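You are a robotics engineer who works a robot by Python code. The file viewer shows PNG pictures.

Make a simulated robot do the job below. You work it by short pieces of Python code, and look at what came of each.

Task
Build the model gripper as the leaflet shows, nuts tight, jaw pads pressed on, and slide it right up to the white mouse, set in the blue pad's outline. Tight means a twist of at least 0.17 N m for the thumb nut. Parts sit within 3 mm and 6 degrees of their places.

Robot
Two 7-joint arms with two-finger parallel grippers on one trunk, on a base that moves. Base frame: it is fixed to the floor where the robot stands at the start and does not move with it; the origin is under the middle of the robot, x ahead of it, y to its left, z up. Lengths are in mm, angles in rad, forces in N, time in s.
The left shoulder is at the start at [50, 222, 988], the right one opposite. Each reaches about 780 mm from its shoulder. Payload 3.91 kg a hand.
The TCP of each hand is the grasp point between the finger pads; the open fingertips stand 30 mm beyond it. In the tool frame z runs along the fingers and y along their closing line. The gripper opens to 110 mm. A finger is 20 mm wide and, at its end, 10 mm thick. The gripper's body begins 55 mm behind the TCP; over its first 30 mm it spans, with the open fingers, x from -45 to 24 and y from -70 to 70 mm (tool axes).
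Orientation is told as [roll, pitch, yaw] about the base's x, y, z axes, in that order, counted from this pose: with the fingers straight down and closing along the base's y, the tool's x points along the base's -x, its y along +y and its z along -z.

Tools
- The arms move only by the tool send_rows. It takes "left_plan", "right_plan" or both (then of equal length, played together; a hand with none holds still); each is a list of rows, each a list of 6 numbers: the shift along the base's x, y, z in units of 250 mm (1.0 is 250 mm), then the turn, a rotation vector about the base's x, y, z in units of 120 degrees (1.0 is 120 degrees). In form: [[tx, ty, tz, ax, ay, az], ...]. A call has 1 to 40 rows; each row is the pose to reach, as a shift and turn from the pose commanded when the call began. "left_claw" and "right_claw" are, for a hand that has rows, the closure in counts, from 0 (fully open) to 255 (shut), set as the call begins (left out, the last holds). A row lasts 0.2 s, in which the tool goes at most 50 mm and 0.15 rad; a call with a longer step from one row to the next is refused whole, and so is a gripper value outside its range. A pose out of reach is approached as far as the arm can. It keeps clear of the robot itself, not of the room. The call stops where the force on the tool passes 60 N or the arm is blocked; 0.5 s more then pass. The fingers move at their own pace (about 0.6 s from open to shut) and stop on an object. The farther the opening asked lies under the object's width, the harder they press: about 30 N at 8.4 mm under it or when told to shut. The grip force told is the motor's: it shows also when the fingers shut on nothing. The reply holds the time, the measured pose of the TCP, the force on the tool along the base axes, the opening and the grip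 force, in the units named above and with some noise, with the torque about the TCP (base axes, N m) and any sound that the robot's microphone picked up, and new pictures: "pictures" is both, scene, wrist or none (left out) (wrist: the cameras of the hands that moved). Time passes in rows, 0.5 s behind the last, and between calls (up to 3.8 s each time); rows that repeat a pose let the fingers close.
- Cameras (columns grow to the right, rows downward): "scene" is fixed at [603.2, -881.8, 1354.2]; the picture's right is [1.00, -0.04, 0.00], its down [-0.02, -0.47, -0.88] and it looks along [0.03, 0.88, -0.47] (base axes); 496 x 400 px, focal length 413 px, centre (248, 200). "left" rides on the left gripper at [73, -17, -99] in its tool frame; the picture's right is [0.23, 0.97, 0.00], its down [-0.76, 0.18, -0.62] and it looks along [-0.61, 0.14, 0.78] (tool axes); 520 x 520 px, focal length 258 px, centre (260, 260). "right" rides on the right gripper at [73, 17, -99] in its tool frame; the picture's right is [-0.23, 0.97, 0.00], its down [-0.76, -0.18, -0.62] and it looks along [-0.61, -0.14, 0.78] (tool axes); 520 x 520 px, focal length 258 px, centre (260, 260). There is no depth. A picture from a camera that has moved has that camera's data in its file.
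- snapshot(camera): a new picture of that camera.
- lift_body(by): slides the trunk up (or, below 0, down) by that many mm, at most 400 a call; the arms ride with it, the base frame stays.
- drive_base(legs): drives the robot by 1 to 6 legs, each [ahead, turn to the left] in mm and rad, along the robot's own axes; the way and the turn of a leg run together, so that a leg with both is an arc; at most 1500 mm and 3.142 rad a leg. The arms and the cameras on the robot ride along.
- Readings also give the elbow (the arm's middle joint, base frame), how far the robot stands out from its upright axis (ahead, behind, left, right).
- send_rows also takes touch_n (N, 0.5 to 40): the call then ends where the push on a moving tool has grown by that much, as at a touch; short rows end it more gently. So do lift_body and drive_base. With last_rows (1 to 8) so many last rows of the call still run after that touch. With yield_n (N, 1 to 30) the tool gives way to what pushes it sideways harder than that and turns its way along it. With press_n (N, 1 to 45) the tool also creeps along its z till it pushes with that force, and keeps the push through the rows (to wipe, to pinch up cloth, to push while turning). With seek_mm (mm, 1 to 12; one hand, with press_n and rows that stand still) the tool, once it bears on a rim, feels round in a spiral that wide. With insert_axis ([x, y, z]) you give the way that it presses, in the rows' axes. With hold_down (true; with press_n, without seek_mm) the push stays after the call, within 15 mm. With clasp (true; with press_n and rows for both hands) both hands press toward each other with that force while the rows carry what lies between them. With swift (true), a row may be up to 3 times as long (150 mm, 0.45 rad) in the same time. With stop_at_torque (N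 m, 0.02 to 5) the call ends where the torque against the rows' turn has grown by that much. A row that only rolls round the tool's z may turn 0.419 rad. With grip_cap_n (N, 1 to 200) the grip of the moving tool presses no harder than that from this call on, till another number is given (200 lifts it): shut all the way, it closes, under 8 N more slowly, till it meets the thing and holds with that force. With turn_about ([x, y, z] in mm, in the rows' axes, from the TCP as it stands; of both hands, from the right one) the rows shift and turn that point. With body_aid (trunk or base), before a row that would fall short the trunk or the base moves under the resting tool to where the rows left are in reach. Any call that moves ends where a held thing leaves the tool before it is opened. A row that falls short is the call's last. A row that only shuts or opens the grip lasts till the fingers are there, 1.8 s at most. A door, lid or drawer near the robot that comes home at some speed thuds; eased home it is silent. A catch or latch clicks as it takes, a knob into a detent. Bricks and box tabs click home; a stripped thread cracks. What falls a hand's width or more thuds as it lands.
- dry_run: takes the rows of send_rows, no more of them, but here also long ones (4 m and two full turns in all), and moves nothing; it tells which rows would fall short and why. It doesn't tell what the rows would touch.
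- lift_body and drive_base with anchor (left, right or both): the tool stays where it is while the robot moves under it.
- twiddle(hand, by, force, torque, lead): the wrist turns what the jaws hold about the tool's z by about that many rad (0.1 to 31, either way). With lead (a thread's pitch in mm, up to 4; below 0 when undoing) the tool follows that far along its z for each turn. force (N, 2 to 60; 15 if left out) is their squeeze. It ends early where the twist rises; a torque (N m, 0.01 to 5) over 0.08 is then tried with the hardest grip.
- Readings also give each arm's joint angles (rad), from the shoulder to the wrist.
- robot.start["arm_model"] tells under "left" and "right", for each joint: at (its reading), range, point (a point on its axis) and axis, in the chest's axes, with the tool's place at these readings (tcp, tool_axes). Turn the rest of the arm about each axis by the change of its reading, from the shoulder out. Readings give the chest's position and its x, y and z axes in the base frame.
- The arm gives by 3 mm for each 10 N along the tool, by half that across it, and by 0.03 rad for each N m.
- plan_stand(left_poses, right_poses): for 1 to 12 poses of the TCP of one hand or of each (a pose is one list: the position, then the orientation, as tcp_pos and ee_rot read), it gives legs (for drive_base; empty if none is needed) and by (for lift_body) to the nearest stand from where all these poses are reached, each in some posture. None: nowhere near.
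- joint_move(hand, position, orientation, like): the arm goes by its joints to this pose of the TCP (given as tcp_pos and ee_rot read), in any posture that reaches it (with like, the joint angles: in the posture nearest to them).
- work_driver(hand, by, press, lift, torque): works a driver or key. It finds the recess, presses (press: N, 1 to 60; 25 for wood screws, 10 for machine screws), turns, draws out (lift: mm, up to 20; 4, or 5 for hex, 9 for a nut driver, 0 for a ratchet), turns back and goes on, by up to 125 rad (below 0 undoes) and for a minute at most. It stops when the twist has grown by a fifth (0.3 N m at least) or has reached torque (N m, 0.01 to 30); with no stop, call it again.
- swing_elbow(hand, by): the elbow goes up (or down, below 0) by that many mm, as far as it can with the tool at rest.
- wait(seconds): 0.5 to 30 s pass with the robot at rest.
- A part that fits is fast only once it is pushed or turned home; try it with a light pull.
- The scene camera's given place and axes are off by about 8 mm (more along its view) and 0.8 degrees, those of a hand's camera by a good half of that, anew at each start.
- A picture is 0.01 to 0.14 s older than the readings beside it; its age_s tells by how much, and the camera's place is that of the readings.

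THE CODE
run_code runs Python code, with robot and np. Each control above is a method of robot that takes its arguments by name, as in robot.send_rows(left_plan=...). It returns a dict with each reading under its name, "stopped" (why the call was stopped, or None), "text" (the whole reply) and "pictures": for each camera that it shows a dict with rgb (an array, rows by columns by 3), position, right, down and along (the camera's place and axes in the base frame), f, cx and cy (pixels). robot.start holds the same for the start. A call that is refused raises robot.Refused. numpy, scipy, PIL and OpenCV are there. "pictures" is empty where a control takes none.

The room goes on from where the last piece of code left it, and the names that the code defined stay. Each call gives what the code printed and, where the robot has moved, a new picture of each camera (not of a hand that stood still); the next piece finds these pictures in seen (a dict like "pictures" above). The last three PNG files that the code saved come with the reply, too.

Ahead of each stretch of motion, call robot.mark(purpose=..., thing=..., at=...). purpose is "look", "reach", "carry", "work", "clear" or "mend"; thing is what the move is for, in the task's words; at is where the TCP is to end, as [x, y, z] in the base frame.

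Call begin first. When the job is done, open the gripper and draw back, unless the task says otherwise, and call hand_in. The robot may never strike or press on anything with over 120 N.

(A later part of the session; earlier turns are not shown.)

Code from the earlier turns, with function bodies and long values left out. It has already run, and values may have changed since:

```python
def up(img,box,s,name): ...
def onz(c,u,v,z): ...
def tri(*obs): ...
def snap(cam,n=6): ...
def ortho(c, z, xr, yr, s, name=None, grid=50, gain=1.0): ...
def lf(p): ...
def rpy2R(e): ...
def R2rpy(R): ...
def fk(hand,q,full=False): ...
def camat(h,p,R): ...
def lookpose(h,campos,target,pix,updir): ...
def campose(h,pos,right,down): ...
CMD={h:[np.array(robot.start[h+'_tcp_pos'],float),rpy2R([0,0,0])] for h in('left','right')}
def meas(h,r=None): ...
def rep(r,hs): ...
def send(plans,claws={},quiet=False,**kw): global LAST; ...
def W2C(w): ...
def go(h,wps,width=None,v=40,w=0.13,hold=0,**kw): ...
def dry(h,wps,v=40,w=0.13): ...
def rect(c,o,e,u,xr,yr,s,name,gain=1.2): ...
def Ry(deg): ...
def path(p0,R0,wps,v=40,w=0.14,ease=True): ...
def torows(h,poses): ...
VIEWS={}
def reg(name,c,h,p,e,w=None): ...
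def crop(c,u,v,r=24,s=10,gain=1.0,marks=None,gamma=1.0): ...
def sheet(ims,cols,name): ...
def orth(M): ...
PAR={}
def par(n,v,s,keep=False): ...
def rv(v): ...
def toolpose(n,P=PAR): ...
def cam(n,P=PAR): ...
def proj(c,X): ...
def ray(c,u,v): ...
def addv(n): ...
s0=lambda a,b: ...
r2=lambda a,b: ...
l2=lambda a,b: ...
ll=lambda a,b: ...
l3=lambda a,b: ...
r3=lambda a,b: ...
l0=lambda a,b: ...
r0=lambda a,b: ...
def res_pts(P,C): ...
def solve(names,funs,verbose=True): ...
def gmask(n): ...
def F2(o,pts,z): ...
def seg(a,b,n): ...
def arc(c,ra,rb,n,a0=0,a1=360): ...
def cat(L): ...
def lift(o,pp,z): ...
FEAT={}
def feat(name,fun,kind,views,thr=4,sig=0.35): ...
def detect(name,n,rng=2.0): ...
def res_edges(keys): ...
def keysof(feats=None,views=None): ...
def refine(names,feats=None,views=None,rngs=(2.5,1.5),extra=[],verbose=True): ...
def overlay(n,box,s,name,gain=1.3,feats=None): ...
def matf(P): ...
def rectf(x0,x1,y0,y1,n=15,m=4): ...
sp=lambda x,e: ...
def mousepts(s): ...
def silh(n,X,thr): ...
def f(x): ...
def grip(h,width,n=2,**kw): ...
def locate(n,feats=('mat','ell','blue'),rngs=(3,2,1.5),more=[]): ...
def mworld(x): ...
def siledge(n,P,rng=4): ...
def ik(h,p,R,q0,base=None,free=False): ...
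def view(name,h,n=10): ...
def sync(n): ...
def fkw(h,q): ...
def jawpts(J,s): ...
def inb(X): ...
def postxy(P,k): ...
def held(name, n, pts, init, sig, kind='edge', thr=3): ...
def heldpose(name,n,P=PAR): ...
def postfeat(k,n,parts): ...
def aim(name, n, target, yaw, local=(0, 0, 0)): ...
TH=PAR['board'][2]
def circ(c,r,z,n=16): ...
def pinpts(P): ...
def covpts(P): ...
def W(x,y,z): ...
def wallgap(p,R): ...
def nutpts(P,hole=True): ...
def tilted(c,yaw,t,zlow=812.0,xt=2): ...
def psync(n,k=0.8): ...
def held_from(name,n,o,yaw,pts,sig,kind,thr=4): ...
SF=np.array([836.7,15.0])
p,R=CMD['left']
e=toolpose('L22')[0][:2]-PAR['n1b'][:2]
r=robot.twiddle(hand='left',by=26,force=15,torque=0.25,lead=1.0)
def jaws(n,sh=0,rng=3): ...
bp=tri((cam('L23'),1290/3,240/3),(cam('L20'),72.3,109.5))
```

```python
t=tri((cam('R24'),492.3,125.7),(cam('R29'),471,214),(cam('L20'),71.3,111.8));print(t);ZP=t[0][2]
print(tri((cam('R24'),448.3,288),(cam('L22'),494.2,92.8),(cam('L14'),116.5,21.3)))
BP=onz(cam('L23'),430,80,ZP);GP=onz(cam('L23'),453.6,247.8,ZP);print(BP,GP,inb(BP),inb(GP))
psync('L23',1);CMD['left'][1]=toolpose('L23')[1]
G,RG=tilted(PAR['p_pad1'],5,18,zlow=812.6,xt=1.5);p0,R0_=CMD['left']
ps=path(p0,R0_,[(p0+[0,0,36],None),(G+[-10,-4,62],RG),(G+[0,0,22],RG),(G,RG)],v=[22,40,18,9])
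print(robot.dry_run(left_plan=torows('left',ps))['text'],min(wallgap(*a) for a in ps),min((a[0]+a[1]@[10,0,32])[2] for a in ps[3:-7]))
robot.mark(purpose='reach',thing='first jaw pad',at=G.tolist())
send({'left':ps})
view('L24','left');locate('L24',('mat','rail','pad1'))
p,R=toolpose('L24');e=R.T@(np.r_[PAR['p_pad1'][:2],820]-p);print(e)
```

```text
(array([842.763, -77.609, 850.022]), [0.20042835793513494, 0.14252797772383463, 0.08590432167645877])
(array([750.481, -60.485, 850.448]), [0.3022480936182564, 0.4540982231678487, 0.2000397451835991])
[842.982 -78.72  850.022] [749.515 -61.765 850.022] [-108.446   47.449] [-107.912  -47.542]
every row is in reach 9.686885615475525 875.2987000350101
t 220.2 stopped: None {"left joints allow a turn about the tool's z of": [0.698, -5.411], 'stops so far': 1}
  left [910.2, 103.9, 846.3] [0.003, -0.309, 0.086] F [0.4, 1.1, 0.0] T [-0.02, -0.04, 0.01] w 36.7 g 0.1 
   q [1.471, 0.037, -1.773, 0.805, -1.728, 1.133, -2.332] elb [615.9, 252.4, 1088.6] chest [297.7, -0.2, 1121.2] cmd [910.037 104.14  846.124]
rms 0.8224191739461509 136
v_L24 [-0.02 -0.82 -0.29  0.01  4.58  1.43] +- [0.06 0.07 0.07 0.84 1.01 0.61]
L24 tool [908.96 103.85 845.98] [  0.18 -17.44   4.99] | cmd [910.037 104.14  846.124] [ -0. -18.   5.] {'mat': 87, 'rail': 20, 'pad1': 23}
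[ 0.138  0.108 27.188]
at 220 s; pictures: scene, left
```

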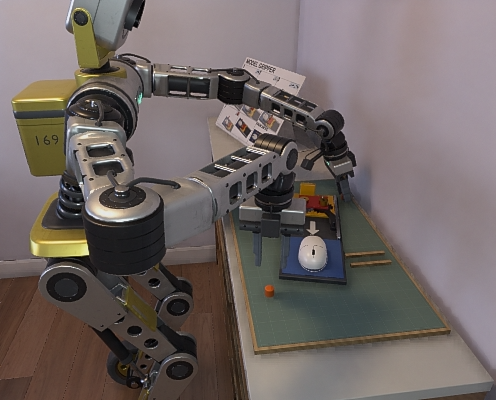

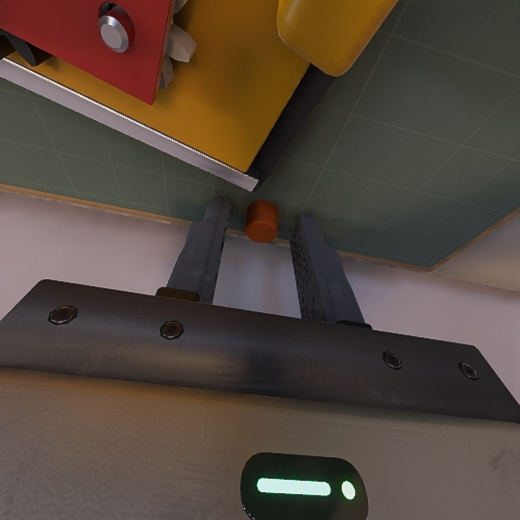

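```python
grip('left',8,2)
view('L25','left');locate('L25',('mat','rail'))
def padpts(P): return arc((0,0),P['r_pad'][0],P['r_pad'][0],24)
def padfull(n,o):
    d=cam(n)['position'][:2]-np.array(o)[:2];a=np.degrees(np.arctan2(d[1],d[0]))
    def pts(P,yaw=0):
        r=9.0;x,y=arc((0,0),8.8,8.8,10,a+120,a+240);u,v=arc((0,0),8.8,8.8,10,a-60,a+60)
        return np.r_[np.c_[x,np.zeros(10)],np.c_[u,np.full(10,-15.2)]],np.r_[np.c_[y,np.zeros(10)],np.c_[v,np.full(10,-15.2)]]
    return pts
ppts=padfull('L25',PAR['p_pad1']);pk=lambda p:-(p[...,0]-p[...,1])
hf=held_from('hq','L25',PAR['p_pad1'],0,ppts,[.5,2,.1,.01,.1,.1],pk);gmask('L25')[195:250,250:275]=1;refine(['hq'],[hf],rngs=(2,1.2));print(heldpose('hq','L25')[0])
p0,R0_=CMD['left'];p=np.r_[GP[:2],850.2+15.3+3]-toolpose('L25')[1]@PAR['hq'][:3]+[.7,.3,0]
pl=path(p0,R0_,[(p0+[-8,-2,68],None),(p+[8,8,28],None),(p+[0,0,10],None),(p,None)],v=[26,38,14,7])
G2=np.r_[PAR['p_pad2'][:2],845.5]+[-.7,-.3,.5]
pr=path(*CMD['right'],[(G2+[0,0,25],Ry(-135)),(G2,None)],v=[12,10]);pr+=[pr[-1]]*(len(pl)-len(pr))
print(robot.dry_run(left_plan=torows('left',pl+[(p-[0,0,22],R0_)]),right_plan=torows('right',pr+[pr[-1]]))['text'])
robot.mark(purpose='carry',thing="first jaw pad onto the grey jaw's pin",at=(p-[0,0,15]).tolist())
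send({'left':pl,'right':pr})
view('L26','left');locate('L26',('mat','rail','blue'));gmask('L26')[195:250,250:275]=1
hf=held('hq2','L26',ppts,PAR['hq'],[.5,2,.1,.01,2,2],kind=pk,thr=4);refine(['hq2'],[hf],rngs=(2,1.2))
o,M=heldpose('hq2','L26');print('top',o,'bottom',o-15.3*M[:,2],'pin',GP)
sheet([overlay('L26',(210,150,320,260),8,None,1.4,[hf]),crop(VIEWS['L26'],265,195,22,20,1.4,proj(cam('L26'),circ(GP,3,838.2)))],2,'w.png')
```

```text
t 221.0 stopped: None {'left_mean force': [0.11, 0.13, 0.18], 'right_mean force': [0.15, -0.22, -0.04], "left joints allow a turn about the tool's z of": [0.698, -5.411], 'stops so far': 1}
  left [910.3, 103.9, 846.5] [0.003, -0.309, 0.086] F [0.5, 1.3, 0.1] T [-0.03, 0.0, 0.0] w 16.8 g 22.8 
   q [1.471, 0.037, -1.773, 0.805, -1.728, 1.133, -2.332] elb [615.9, 252.4, 1088.6] chest [297.6, -0.2, 1121.2] cmd [910.037 104.14  846.124]
rms 0.5999714844053546 117
v_L25 [-0.01 -0.65 -0.38 -0.93  4.49  1.44] +- [0.06 0.08 0.07 0.84 1.02 0.6 ]
L25 tool [909.03 104.02 846.1 ] [  0.12 -17.46   5.  ] | cmd [910.037 104.14  846.124] [ -0. -18.   5.] {'mat': 91, 'rail': 20}
rms 0.2106383959577304 25
hq [-1.56  0.32 21.91 -5.   17.46 -0.12] +- [0.1  0.15 0.1  0.01 0.1  0.1 ]
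[917.03  105.088 825.674]
every row is in reach
t 224.0 stopped: None {"left joints allow a turn about the tool's z of": [1.396, -5.061], "right joints allow a turn about the tool's z of": [2.793, -3.142], 'stops so far': 1}
  left [741.5, -61.4, 890.0] [0.003, -0.309, 0.086] F [-0.7, -0.8, -0.5] T [0.03, 0.01, 0.0] w 16.8 g 22.7 
   q [1.616, -0.119, -1.787, 1.422, -1.808, 1.346, -1.58] elb [617.5, 209.2, 1126.8] chest [297.6, -0.2, 1121.2] cmd [742.213 -62.536 888.928]
  right [674.6, -275.2, 844.6] [-0.004, -0.003, -2.357] F [0.5, 0.2, 0.1] T [-0.01, -0.01, -0.01] w 36.1 g 0.0 
   q [1.173, 1.344, -1.449, 2.131, -1.785, 1.396, 0.136] elb [489.2, -490.9, 1088.4] chest [297.6, -0.2, 1121.2] cmd [ 673.549 -275.219  846.   ]
rms 0.6481529827768726 271
v_L26 [-0.12 -0.68 -0.1  -0.66  3.13  0.36] +- [0.05 0.07 0.08 0.42 0.68 0.37]
L26 tool [740.94 -62.8  889.86] [  0.11 -17.57   4.97] | cmd [742.213 -62.536 888.928] [ -0. -18.   5.] {'mat': 181, 'rail': 52, 'blue': 32}
rms 0.6413193606250612 25
hq2 [-1.48  0.2  21.87 -5.   17.21  0.07] +- [0.23 0.33 0.1  0.01 1.71 1.9 ]
top [748.903 -61.86  869.452] bottom [748.995 -61.805 854.152] pin [749.515 -61.765 850.022]
at 224 s; pictures: scene, right, left, w.png
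```

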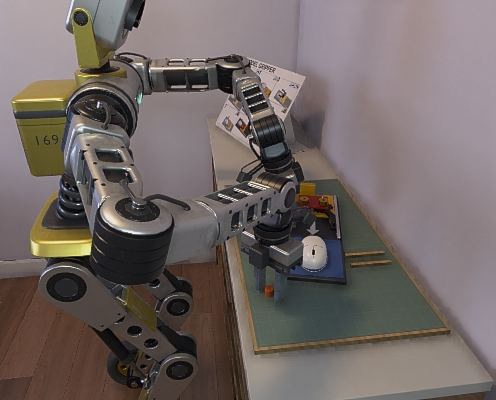

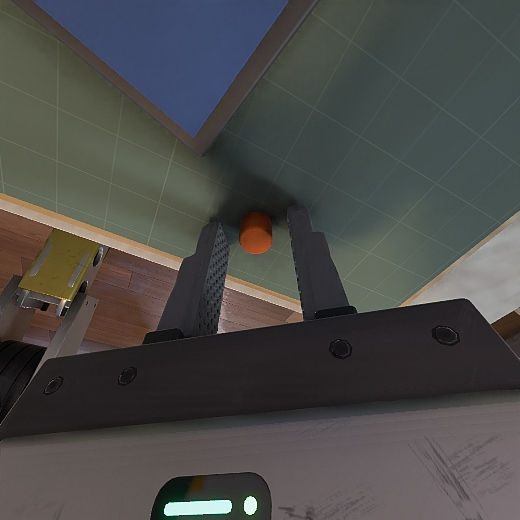

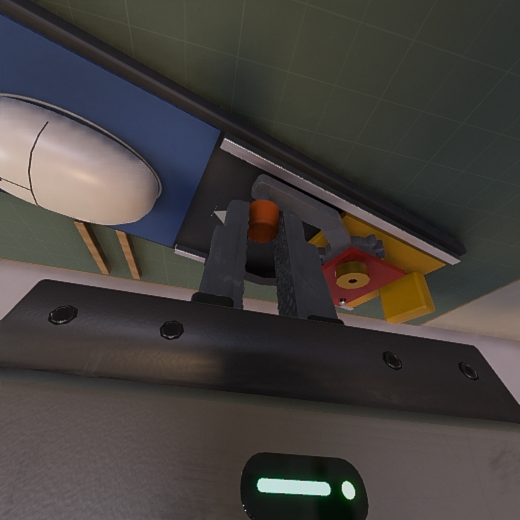

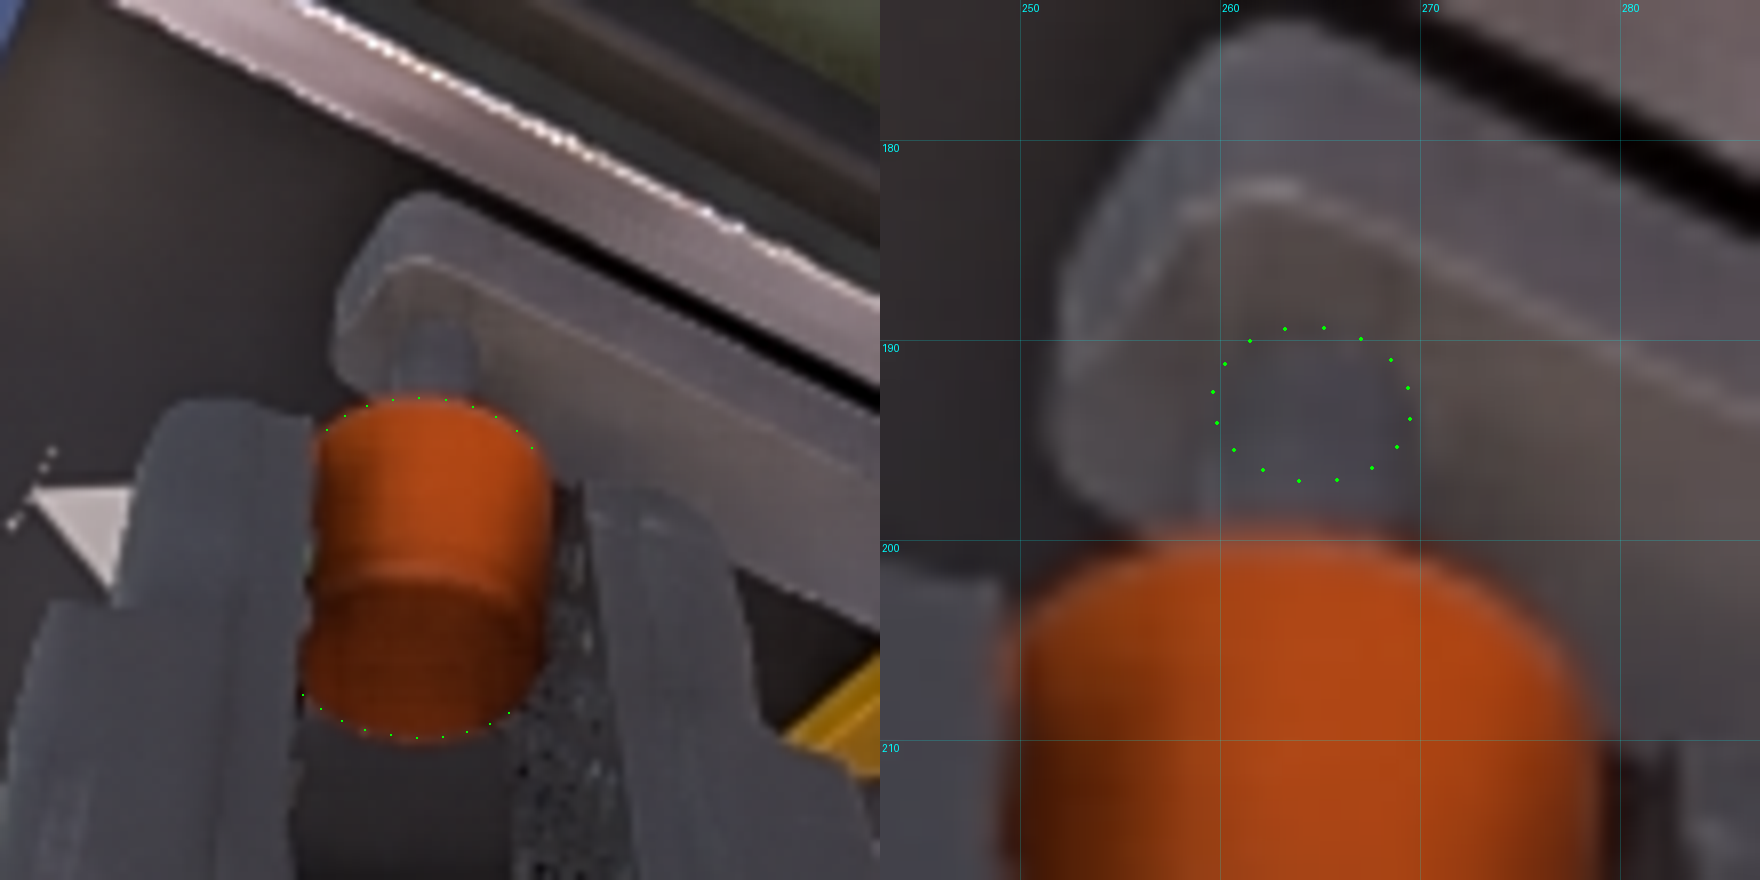

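```python
GP=np.array([750.1,-61.9,850.2])
p,R=CMD['left'];p=p+[1.05,-.05,0]
go('left',[(p+[0,0,-2.5],R),(p+[0,0,-17],R)],v=[2.5,2],touch_n=6,width=0)
view('L27','left');locate('L27',('mat','rail','blue'));gmask('L27')[195:250,250:275]=1
hf=held('hq3','L27',ppts,PAR['hq'],[.5,2,.5,.01,2,2],kind=pk,thr=4);refine(['hq3'],[hf],rngs=(2,1.2))
o,M=heldpose('hq3','L27');print('top',o,'bottom',o-15.3*M[:,2],'pin',GP)
sheet([overlay('L27',(210,150,340,270),8,None,1.6,[hf,'grey2'])],1,'x.png')
```

```text
t 225.7 stopped: stopped in row 6 (left hand): the force on the tool changed by as much as was asked; the commanded pose now lies on the row's line, as far along as the tool got {"left joints allow a turn about the tool's z of": [1.396, -5.061], 'stops so far': 1, 'stopped in row 6 (left hand)': "the force on the tool changed by as much as was asked; the commanded pose now lies on the row's line, as far along as the tool got"}
  left [742.9, -63.0, 884.9] [0.003, -0.309, 0.086] F [0.5, 0.3, 0.1] T [-0.01, -0.02, 0.0] w 16.8 g 22.9 
   q [1.606, -0.122, -1.796, 1.414, -1.815, 1.337, -1.581] elb [616.9, 208.3, 1124.8] chest [297.7, -0.2, 1121.1] cmd [742.9 -63.  884.9]
rms 0.6524261023415421 251
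v_L27 [ 0.16 -0.34 -0.01  0.05  3.23  0.24] +- [0.05 0.06 0.08 0.45 0.71 0.39]
L27 tool [742.02 -62.88 884.39] [  0.13 -17.56   4.94] | cmd [742.9 -63.  884.9] [  0.17 -17.7    4.93] {'mat': 161, 'rail': 53, 'blue': 31}
rms 0.5832618506143562 24
hq3 [-1.28  0.06 21.48 -5.   17.39  0.16] +- [0.27 0.34 0.39 0.01 1.73 1.89]
top [749.68  -62.108 864.295] bottom [749.72  -62.029 848.995] pin [750.1 -61.9 850.2]
at 226 s; pictures: scene, left, x.png
```

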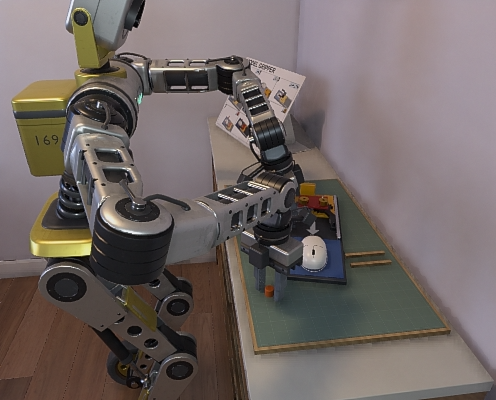

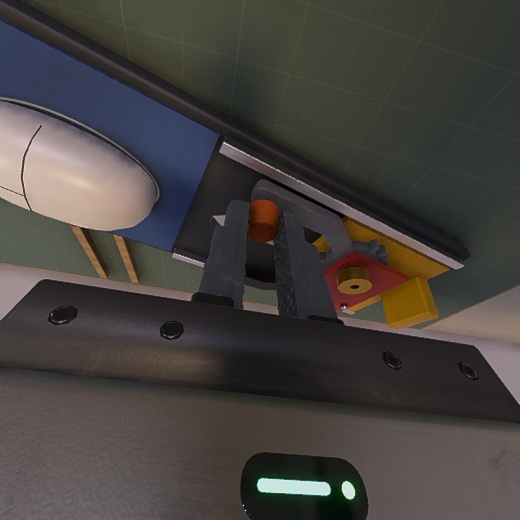

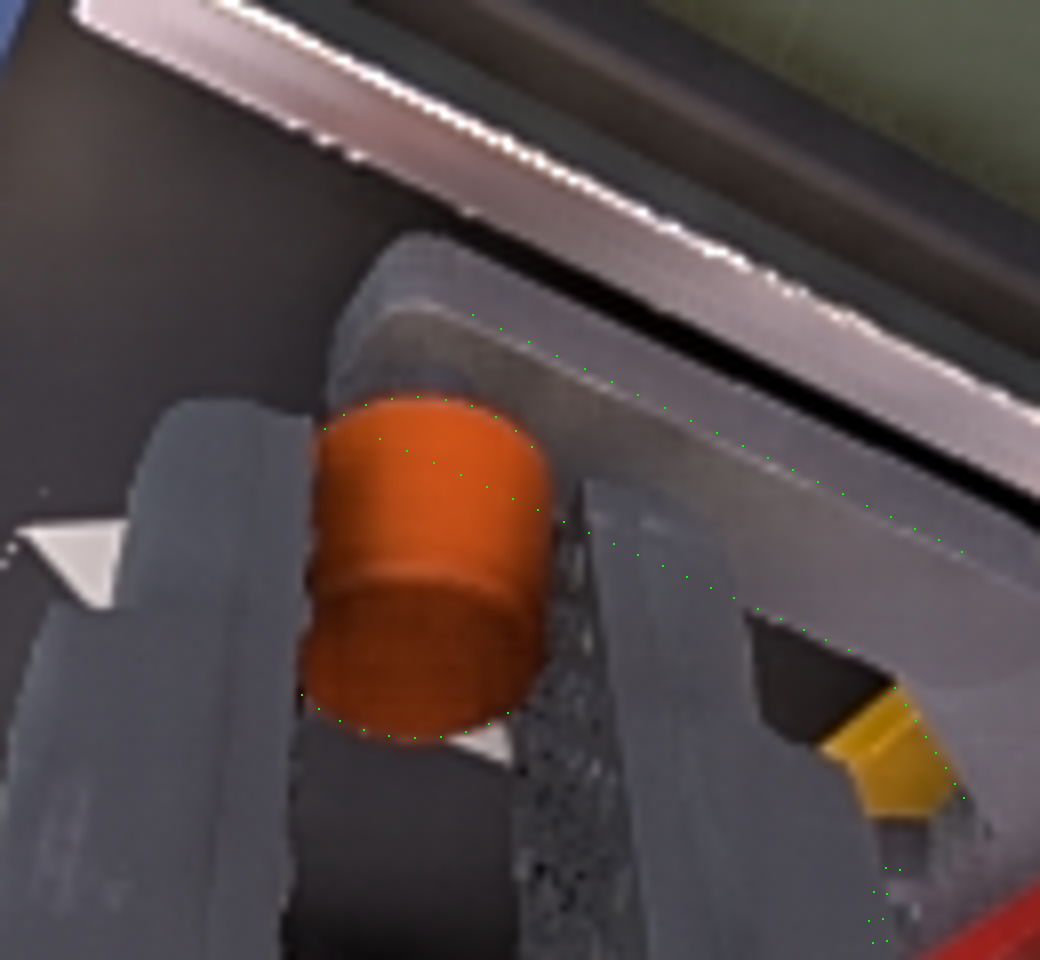

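```python
sync('L27');p,R=CMD['left']
robot.mark(purpose='work',thing='first jaw pad, press it on',at=(p-[0,0,11]).tolist())
go('left',[(p+[0.3,0,-16],R)],v=2,touch_n=20)
view('L28','left');locate('L28',('mat','rail','blue'));gmask('L28')[195:250,250:275]=1
hf=held('hq4','L28',ppts,PAR['hq'],[.5,2,.5,.01,2,2],kind=pk,thr=4);refine(['hq4'],[hf],rngs=(2,1.2))
o,M=heldpose('hq4','L28');print('top',o,'bottom',o-15.3*M[:,2],'pin',GP)
sheet([overlay('L28',(210,150,340,270),8,None,1.6,[hf,'grey2'])],1,'y.png')
```

```text
t 227.9 stopped: None {"left joints allow a turn about the tool's z of": [1.396, -5.061], 'heard': 'snap', 'stops so far': 1}
  left [743.3, -62.3, 873.7] [0.005, -0.313, 0.085] F [-1.0, 1.6, 10.2] T [0.16, -0.02, 0.01] w 16.8 g 22.7 
   q [1.587, -0.131, -1.815, 1.403, -1.834, 1.323, -1.574] elb [619.0, 205.3, 1117.8] chest [297.6, 0.4, 1122.2] cmd [742.316 -62.882 868.392]
rms 0.7069026914662818 225
v_L28 [-0.55 -0.72 -0.23 -0.03  2.39  1.3 ] +- [0.05 0.06 0.08 0.46 0.75 0.43]
L28 tool [741.77 -62.95 873.53] [  0.29 -17.77   4.9 ] | cmd [742.316 -62.882 868.392] [  0.13 -17.56   4.94] {'mat': 136, 'rail': 53, 'blue': 30}
rms 0.3021280192299176 25
hq4 [-1.41  0.35 21.74 -5.   17.6  -0.15] +- [0.27 0.33 0.38 0.01 1.71 1.89]
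top [749.672 -61.816 853.266] bottom [749.714 -61.777 837.966] pin [750.1 -61.9 850.2]
at 228 s; pictures: scene, left, y.png
```

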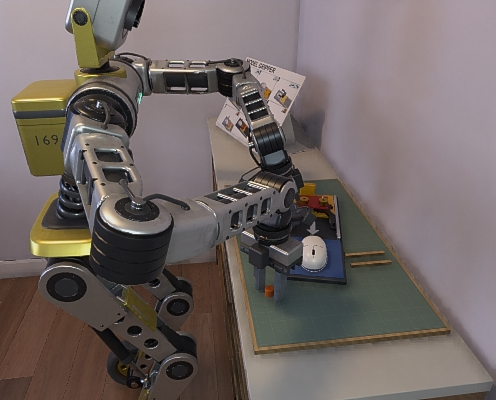

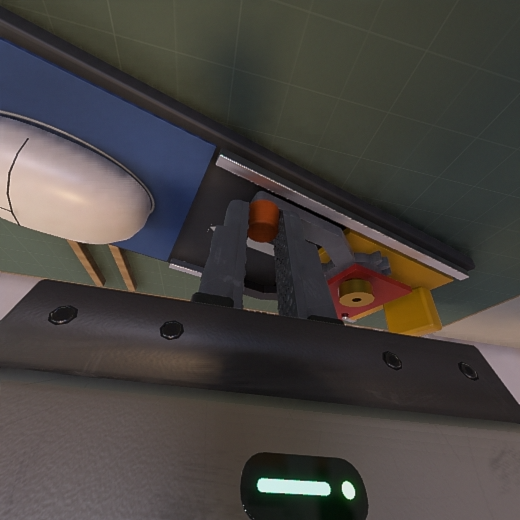

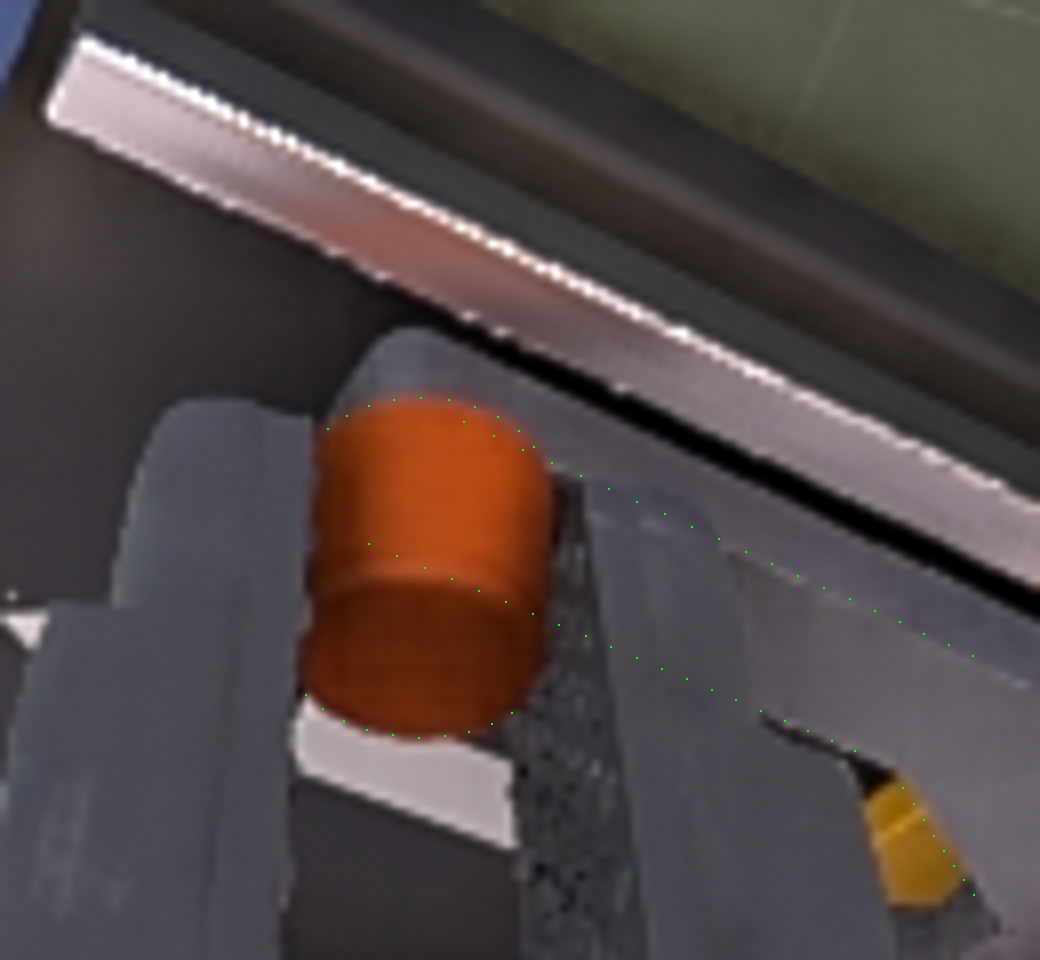

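```python
robot.mark(purpose='work',thing='first jaw pad, light pull to check',at=[742,-63,875.5])
p,R=CMD['left'];go('left',[(np.r_[p[0]-.2,p[1],875.8],R)],v=3,hold=2)
view('L29','left');locate('L29',('mat','rail','blue'))
sheet([crop(VIEWS[n],275,210,50,8,1.7) for n in('L28','L29')],2,'z.png')
```

```text
t 229.2 stopped: None {'left_mean force': [0.13, -0.24, -0.61], 'right_mean force': [-0.12, -0.82, 0.09], "left joints allow a turn about the tool's z of": [1.396, -5.061], 'stops so far': 1}
  left [742.6, -62.9, 875.4] [0.002, -0.308, 0.086] F [0.2, 0.1, -1.8] T [0.02, -0.01, 0.0] w 16.8 g 22.8 
   q [1.59, -0.126, -1.81, 1.408, -1.827, 1.323, -1.576] elb [621.7, 207.4, 1122.1] chest [298.7, -0.1, 1120.6] cmd [742.116 -62.882 875.8  ]
rms 0.6988131501819229 238
v_L29 [-0.81 -0.69 -0.64 -1.16  2.67  0.29] +- [0.05 0.06 0.07 0.43 0.72 0.41]
L29 tool [741.68 -62.87 875.26] [  0.02 -17.47   4.97] | cmd [742.116 -62.882 875.8  ] [  0.13 -17.56   4.94] {'mat': 148, 'rail': 53, 'blue': 31}
at 229 s; pictures: scene, z.png
```

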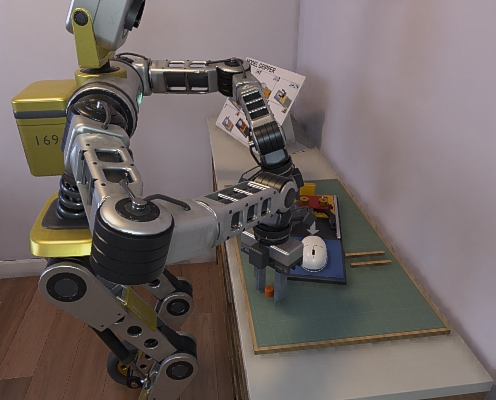

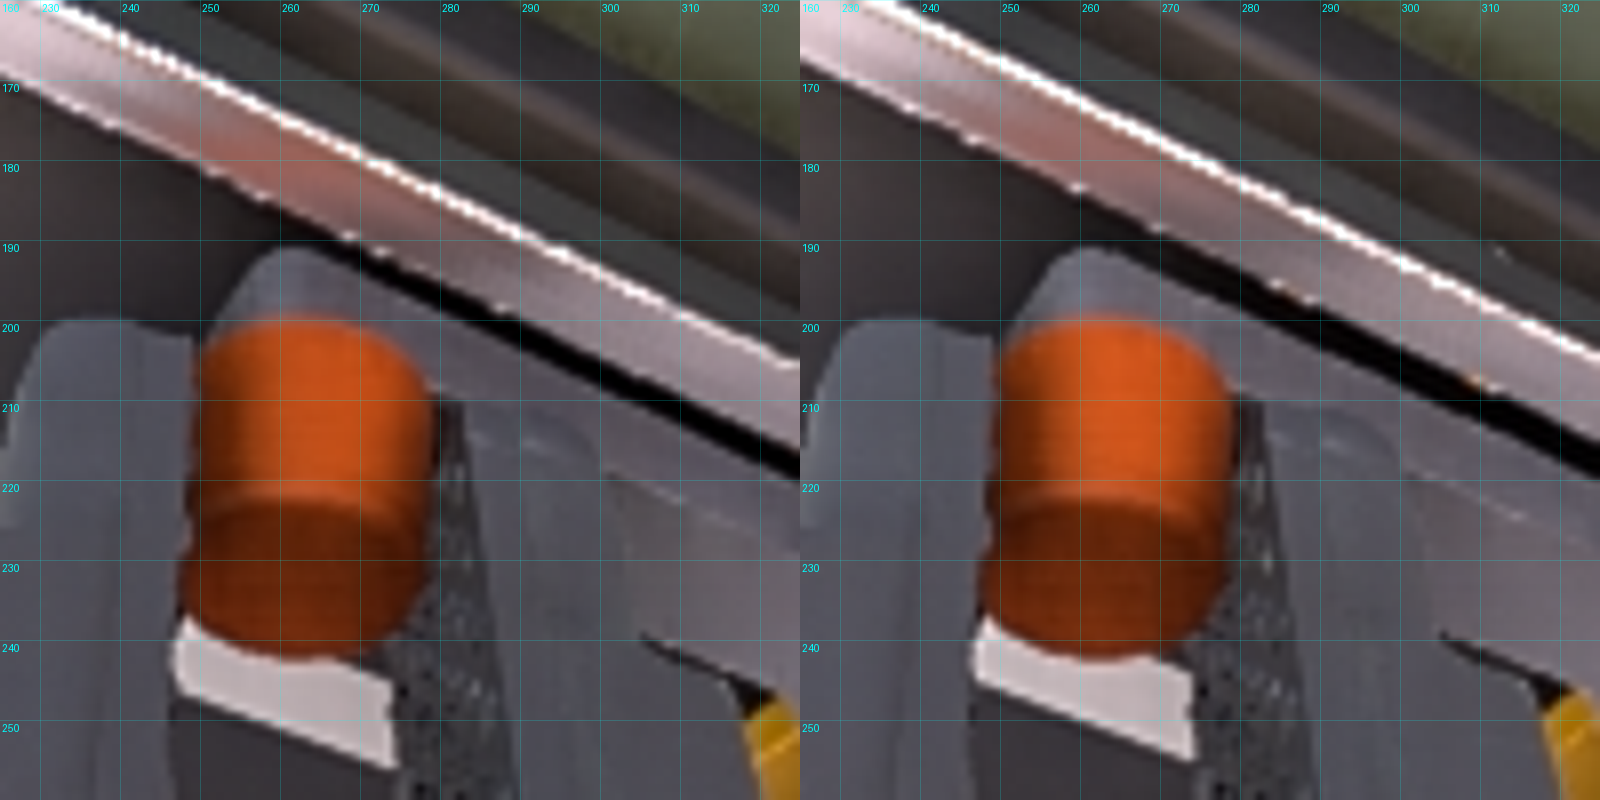

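```python
p0,R0_=CMD['left'];p0=p0+[0,0,-1.2]
PK=W(-370,-16,935)
ps=[(p0,R0_)]*2+path(p0,R0_,[(p0+[-3,0,48],None),(PK,Ry(TH+90))],v=[22,42]);print(robot.dry_run(left_plan=torows('left',ps))['text'])
robot.mark(purpose='clear',thing='first jaw pad',at=PK.tolist())
send({'left':ps},{'left':W2C(30)})
view('L30','left');locate('L30',('mat','rail'))
view('R31','right');locate('R31',('mat','blue','pad2'))
p,R=toolpose('R31');print(R.T@(PAR['p_pad2']-p))
robot.mark(purpose='reach',thing='second jaw pad',at=p.tolist())
grip('right',0,2)
view('R32','right');locate('R32',('mat','blue'))
ppts2=padfull('R32',PAR['p_pad2'])
hf=held_from('hr','R32',PAR['p_pad2'],0,ppts2,[1,2,.1,.01,.1,.1],pk);gmask('R32')[205:260,243:268]=1;refine(['hr'],[hf],rngs=(2,1.2));print(heldpose('hr','R32')[0])
overlay('R32',(210,180,310,280),8,'a1.png',1.4,[hf])
```

```text
every row is in reach
t 232.0 stopped: None {"left joints allow a turn about the tool's z of": [0.349, -5.76], 'stops so far': 1}
  left [829.4, 191.0, 934.9] [-0.008, -0.006, -0.184] F [-0.5, -1.0, 0.5] T [-0.01, 0.0, -0.03] w 29.6 g 0.1 
   q [1.637, 0.389, -1.679, 1.182, -1.478, 1.508, -2.66] elb [588.6, 352.4, 1138.3] chest [298.7, 0.1, 1120.7] cmd [828.746 190.043 935.   ]
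rms 0.6920257267263019 183
v_L30 [-0.07 -0.33  0.09 -0.15  2.06  2.13] +- [0.17 0.14 0.23 1.03 1.2  0.61]
L30 tool [829.37 190.53 934.53] [ -0.55  -0.3  -10.43] | cmd [828.746 190.043 935.   ] [  0.    0.  -10.6] {'mat': 131, 'rail': 46}
rms 0.6103971877660247 172
v_R31 [ 0.46 -0.44  0.27  2.03 -0.5  -0.29] +- [0.05 0.06 0.07 0.86 1.   0.46]
R31 tool [ 674.93 -275.1   845.31] [  -0.25   -0.16 -135.03] | cmd [ 673.549 -275.219  846.   ] [   0.    0. -135.] {'mat': 135, 'blue': 13, 'pad2': 18}
[-0.302 -0.527 19.692]
t 232.7 stopped: None {'left_mean force': [0.06, 0.32, -0.13], 'right_mean force': [-0.03, -0.19, 0.3], "right joints allow a turn about the tool's z of": [2.793, -3.142], 'stops so far': 1}
  right [674.6, -275.1, 844.6] [-0.004, -0.003, -2.357] F [0.1, 0.1, 0.8] T [-0.04, -0.01, 0.02] w 16.7 g 29.6 
   q [1.173, 1.344, -1.449, 2.131, -1.785, 1.396, 0.136] elb [489.2, -490.9, 1088.4] chest [298.6, -0.1, 1120.7] cmd [ 673.549 -275.219  846.   ]
rms 0.5468474683753747 157
v_R32 [ 0.49 -0.46  0.19  2.3  -0.59 -0.23] +- [0.05 0.06 0.07 0.86 1.01 0.45]
R32 tool [ 674.97 -275.17  845.24] [  -0.26   -0.14 -135.02] | cmd [ 673.549 -275.219  846.   ] [   0.    0. -135.] {'mat': 138, 'blue': 13}
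rms 0.3565207077076221 23
hr [  0.1   -0.25  19.6  135.02   0.15   0.26] +- [0.11 0.16 0.1  0.01 0.1  0.1 ]
[ 674.768 -274.896  825.636]
at 233 s; pictures: scene, right, left, a1.png
```

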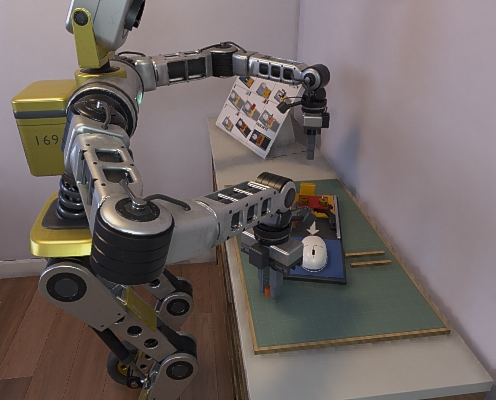

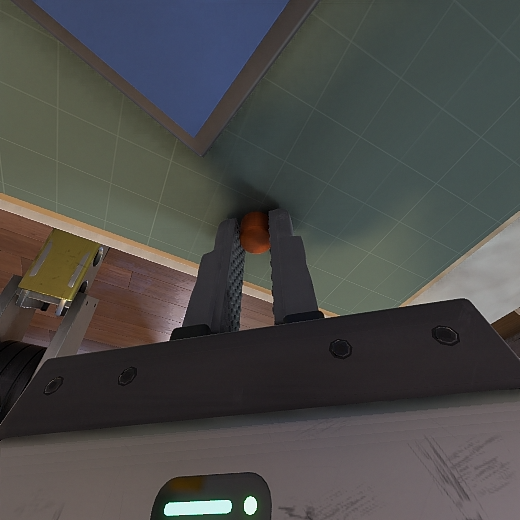

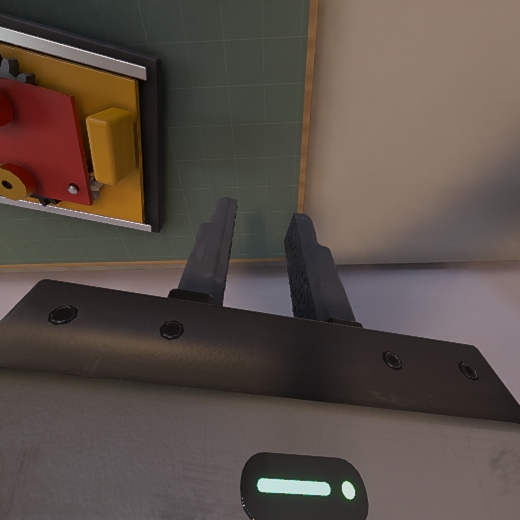

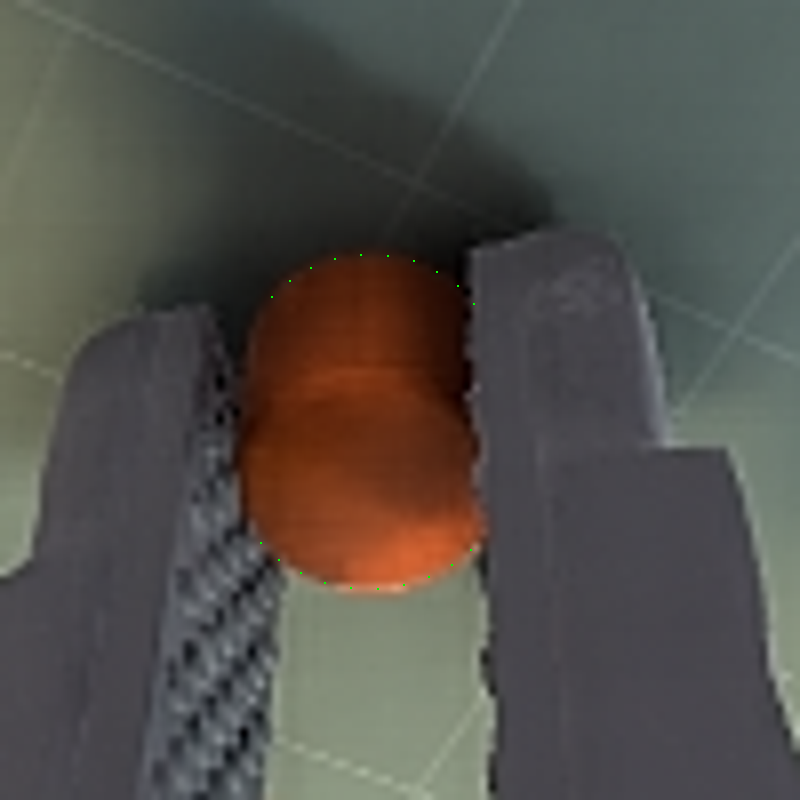

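```python
psync('R32',.7);p0,R0_=CMD['right'];R=Ry(TH);p=np.r_[BP[:2],850.2+15.3+12]-R@PAR['hr'][:3]
ps=path(p0,R0_,[(p0+[4,4,60],None),([740,-200,932],Ry(-120)),(p+[-5,-5,22],R),(p,R)],v=[28,40,38,11])
print(robot.dry_run(right_plan=torows('right',ps+[(p-[0,0,30],R)]))['text'],min(wallgap(*a) for a in ps))
robot.mark(purpose='carry',thing="second jaw pad onto the black jaw's pin",at=(p-[0,0,24]).tolist())
send({'right':ps})
view('R33','right');locate('R33',('mat','rail'));gmask('R33')[185:260,243:268]=1
hf=held('hr2','R33',ppts2,PAR['hr'],[.5,2,.1,.01,2,2],kind=pk,thr=4);refine(['hr2'],[hf],rngs=(2,1.2))
o,M=heldpose('hr2','R33');print('top',o,'bottom',o-15.3*M[:,2],'pin',BP)
jaws('R33',1.7);print(F2(PAR['black2'],[(90,23)],0))
sheet([overlay('R33',(60,20,340,310),3.3,None,1.6,[hf,'black2','grey2','n1b']),crop(VIEWS['R33'],256,205,22,20,2.5,proj(cam('R33'),circ(BP,3,838.2)))],2,'a2.png')
```

```text
every row is in reach 48.729509539632204
t 235.5 stopped: None {"right joints allow a turn about the tool's z of": [3.491, -2.443], 'stops so far': 1}
  right [844.0, -78.0, 896.0] [-0.007, -0.007, -1.758] F [0.4, 0.6, -0.4] T [-0.01, 0.03, 0.0] w 16.7 g 30.2 
   q [1.403, 0.466, -1.414, 1.293, -1.735, 1.614, -0.45] elb [655.7, -296.4, 1079.0] chest [298.7, -0.0, 1123.4] cmd [843.206 -78.867 897.103]
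rms 0.612088866073828 237
v_R33 [-0.42  0.42 -0.35  0.19  2.52 -1.17] +- [0.07 0.1  0.08 0.87 0.59 0.35]
R33 tool [844.16 -78.16 896.14] [  -0.51   -0.46 -100.77] | cmd [843.206 -78.867 897.103] [   0.     0.  -100.6] {'mat': 191, 'rail': 40}
rms 0.36673836073288674 23
hr2 [ -0.02  -0.36  19.58 135.02   1.62   0.8 ] +- [0.23 0.31 0.1  0.01 1.36 1.68]
top [843.601 -78.236 876.563] bottom [843.736 -77.946 861.266] pin [842.982 -78.72  850.022]
rms 0.8993101692247191 131
black2 [836.38  13.61 -99.66 838.34] +- [0.1  0.07 0.09 0.19]
grey2 [ 789.21   22.17 -101.33  838.22] +- [0.15 0.11 0.14 0.19]
[[843.959 -78.975   0.   ]]
at 235 s; pictures: scene, right, a2.png
```

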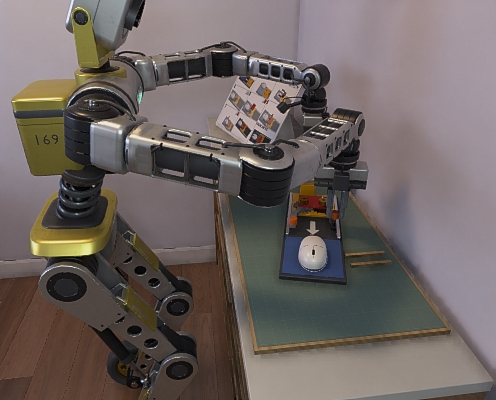

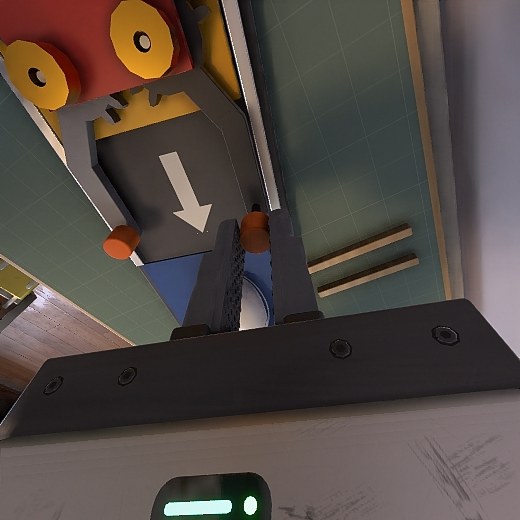

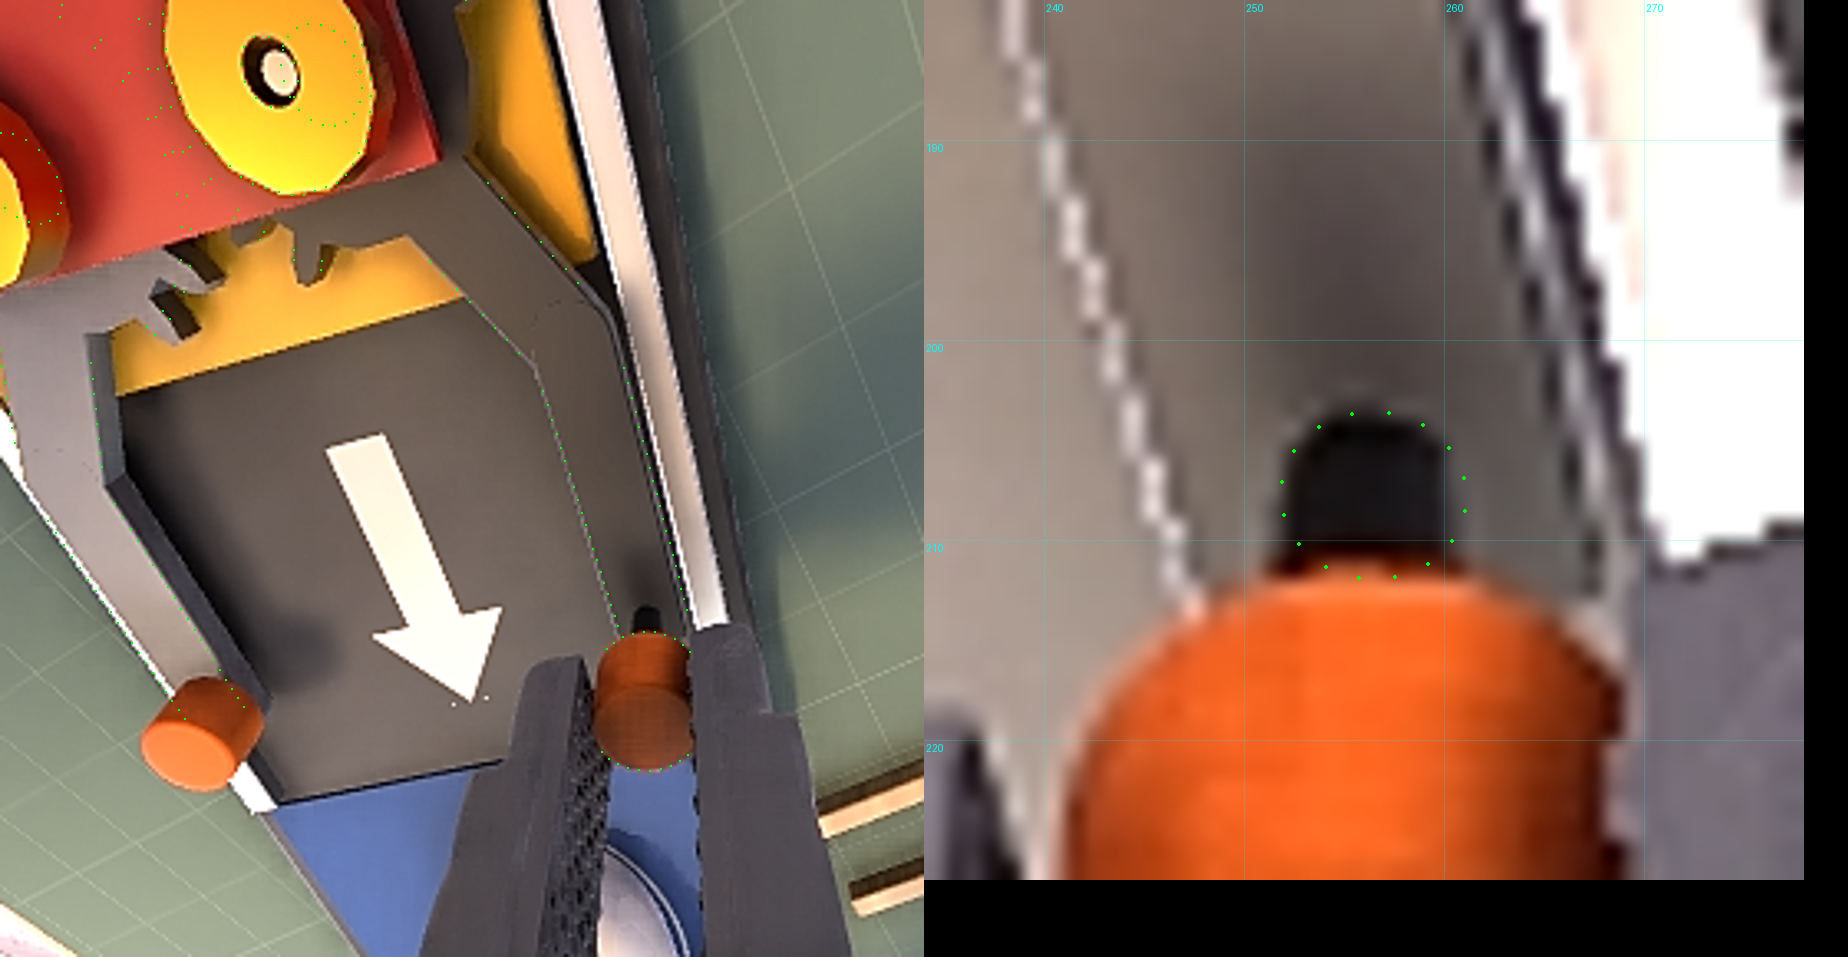

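```python
p,R=CMD['right'];p=p+[-.85,-.65,0];R=rv([0.004,-0.004,0])@R if False else R
robot.mark(purpose='work',thing='second jaw pad, press it on',at=(p-[0,0,24]).tolist())
go('right',[(p+[0,0,-8],R),(p+[0,0,-28.3],R)],v=[4,2],touch_n=20)
view('R34','right');locate('R34',('mat','rail'));gmask('R34')[185:260,243:268]=1
hf=held('hr3','R34',ppts2,PAR['hr'],[.5,2,.5,.01,2,2],kind=pk,thr=4);refine(['hr3'],[hf],rngs=(2,1.2))
o,M=heldpose('hr3','R34');print('top',o,'bottom',o-15.3*M[:,2],'pin',BP,inb(o))
sheet([overlay('R34',(200,170,320,290),7,None,1.8,[hf])],1,'a3.png')
```

```text
t 238.4 stopped: None {"right joints allow a turn about the tool's z of": [3.491, -2.443], 'heard': 'snap', 'stops so far': 1}
  right [842.2, -78.1, 873.5] [-0.004, -0.001, -1.758] F [-1.2, -1.1, 6.8] T [0.07, 0.03, 0.02] w 16.7 g 29.6 
   q [1.363, 0.468, -1.429, 1.288, -1.759, 1.567, -0.454] elb [653.4, -297.6, 1068.4] chest [297.5, -0.2, 1122.2] cmd [842.356 -79.517 868.803]
rms 0.6550996627191681 191
v_R34 [ 0.2  -0.17 -1.01 -1.65  2.45 -0.08] +- [0.05 0.09 0.08 0.99 0.55 0.38]
R34 tool [842.96 -78.88 872.4 ] [  -0.35   -0.23 -100.78] | cmd [842.356 -79.517 868.803] [   0.     0.  -100.6] {'mat': 152, 'rail': 33}
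rms 0.34431572938741695 23
hr3 [  0.15  -0.29  19.32 135.02   1.77   0.73] +- [0.33 0.33 0.37 0.01 1.37 1.69]
top [842.575 -78.73  853.086] bottom [842.752 -78.345 837.791] pin [842.982 -78.72  850.022] [-108.362   47.051]
at 238 s; pictures: scene, right, a3.png
```

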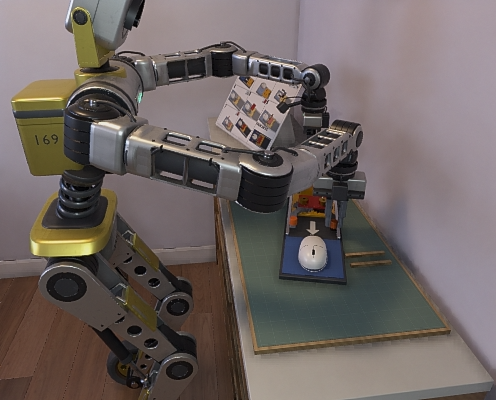

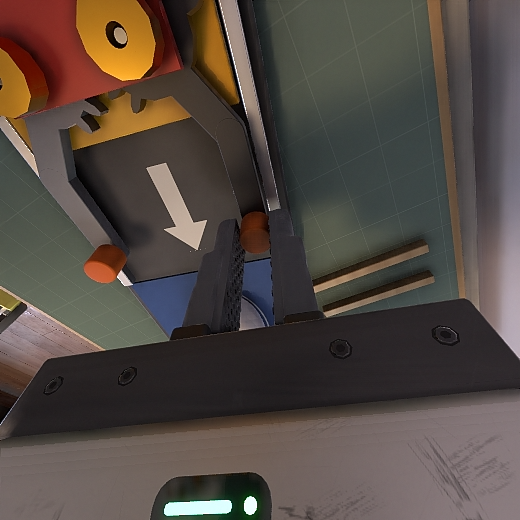

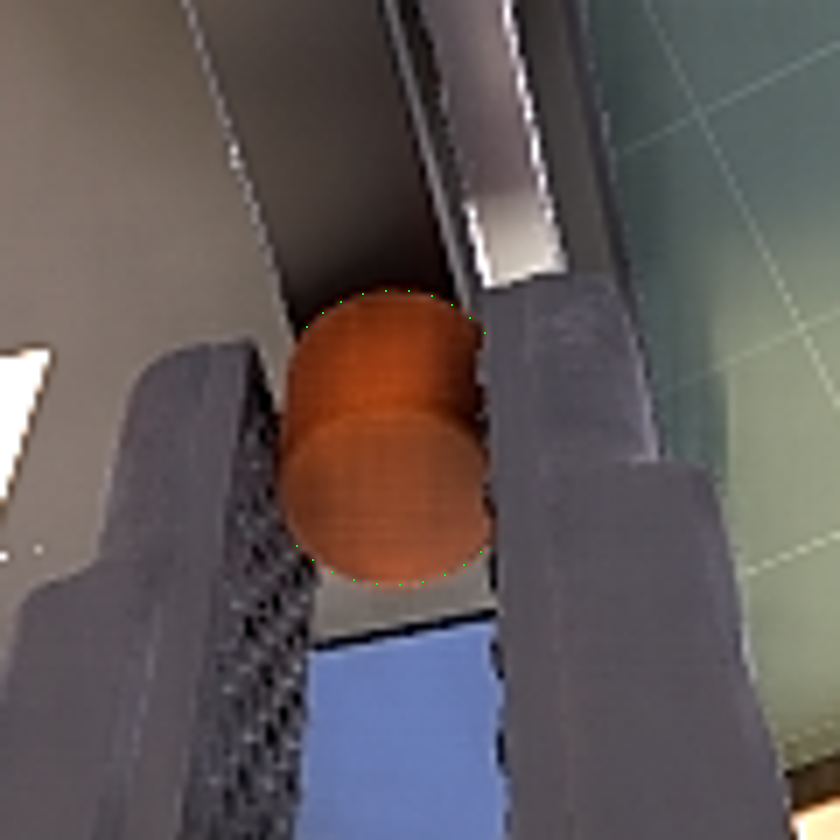

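```python
robot.mark(purpose='work',thing='second jaw pad, light pull to check',at=[842.6,-79,875.3])
p,R=CMD['right'];go('right',[(np.r_[p[0]+.2,p[1]+.3,875.3],R)],v=3,hold=2)
view('R35','right');locate('R35',('mat','rail'))
sheet([crop(VIEWS[n],240,180,80,5,2) for n in('R34','R35')],2,'a4.png')
```

```text
t 239.7 stopped: None {'left_mean force': [0.13, 0.01, 0.08], 'right_mean force': [-0.13, 0.09, -0.53], "right joints allow a turn about the tool's z of": [3.491, -2.443], 'stops so far': 1}
  right [842.5, -79.1, 875.0] [-0.006, -0.008, -1.756] F [-0.4, 0.2, -0.5] T [-0.02, 0.0, 0.03] w 16.7 g 30.0 
   q [1.368, 0.466, -1.429, 1.288, -1.758, 1.576, -0.452] elb [654.9, -299.0, 1068.6] chest [297.8, 1.0, 1122.3] cmd [842.556 -79.217 875.3  ]
rms 0.6405212603788383 195
v_R35 [-0.07  0.22 -0.75 -0.78  2.4  -1.85] +- [0.06 0.09 0.07 0.96 0.55 0.38]
R35 tool [842.97 -78.78 874.11] [  -0.44   -0.56 -100.78] | cmd [842.556 -79.217 875.3  ] [   0.     0.  -100.6] {'mat': 155, 'rail': 34}
at 240 s; pictures: scene, a4.png
```

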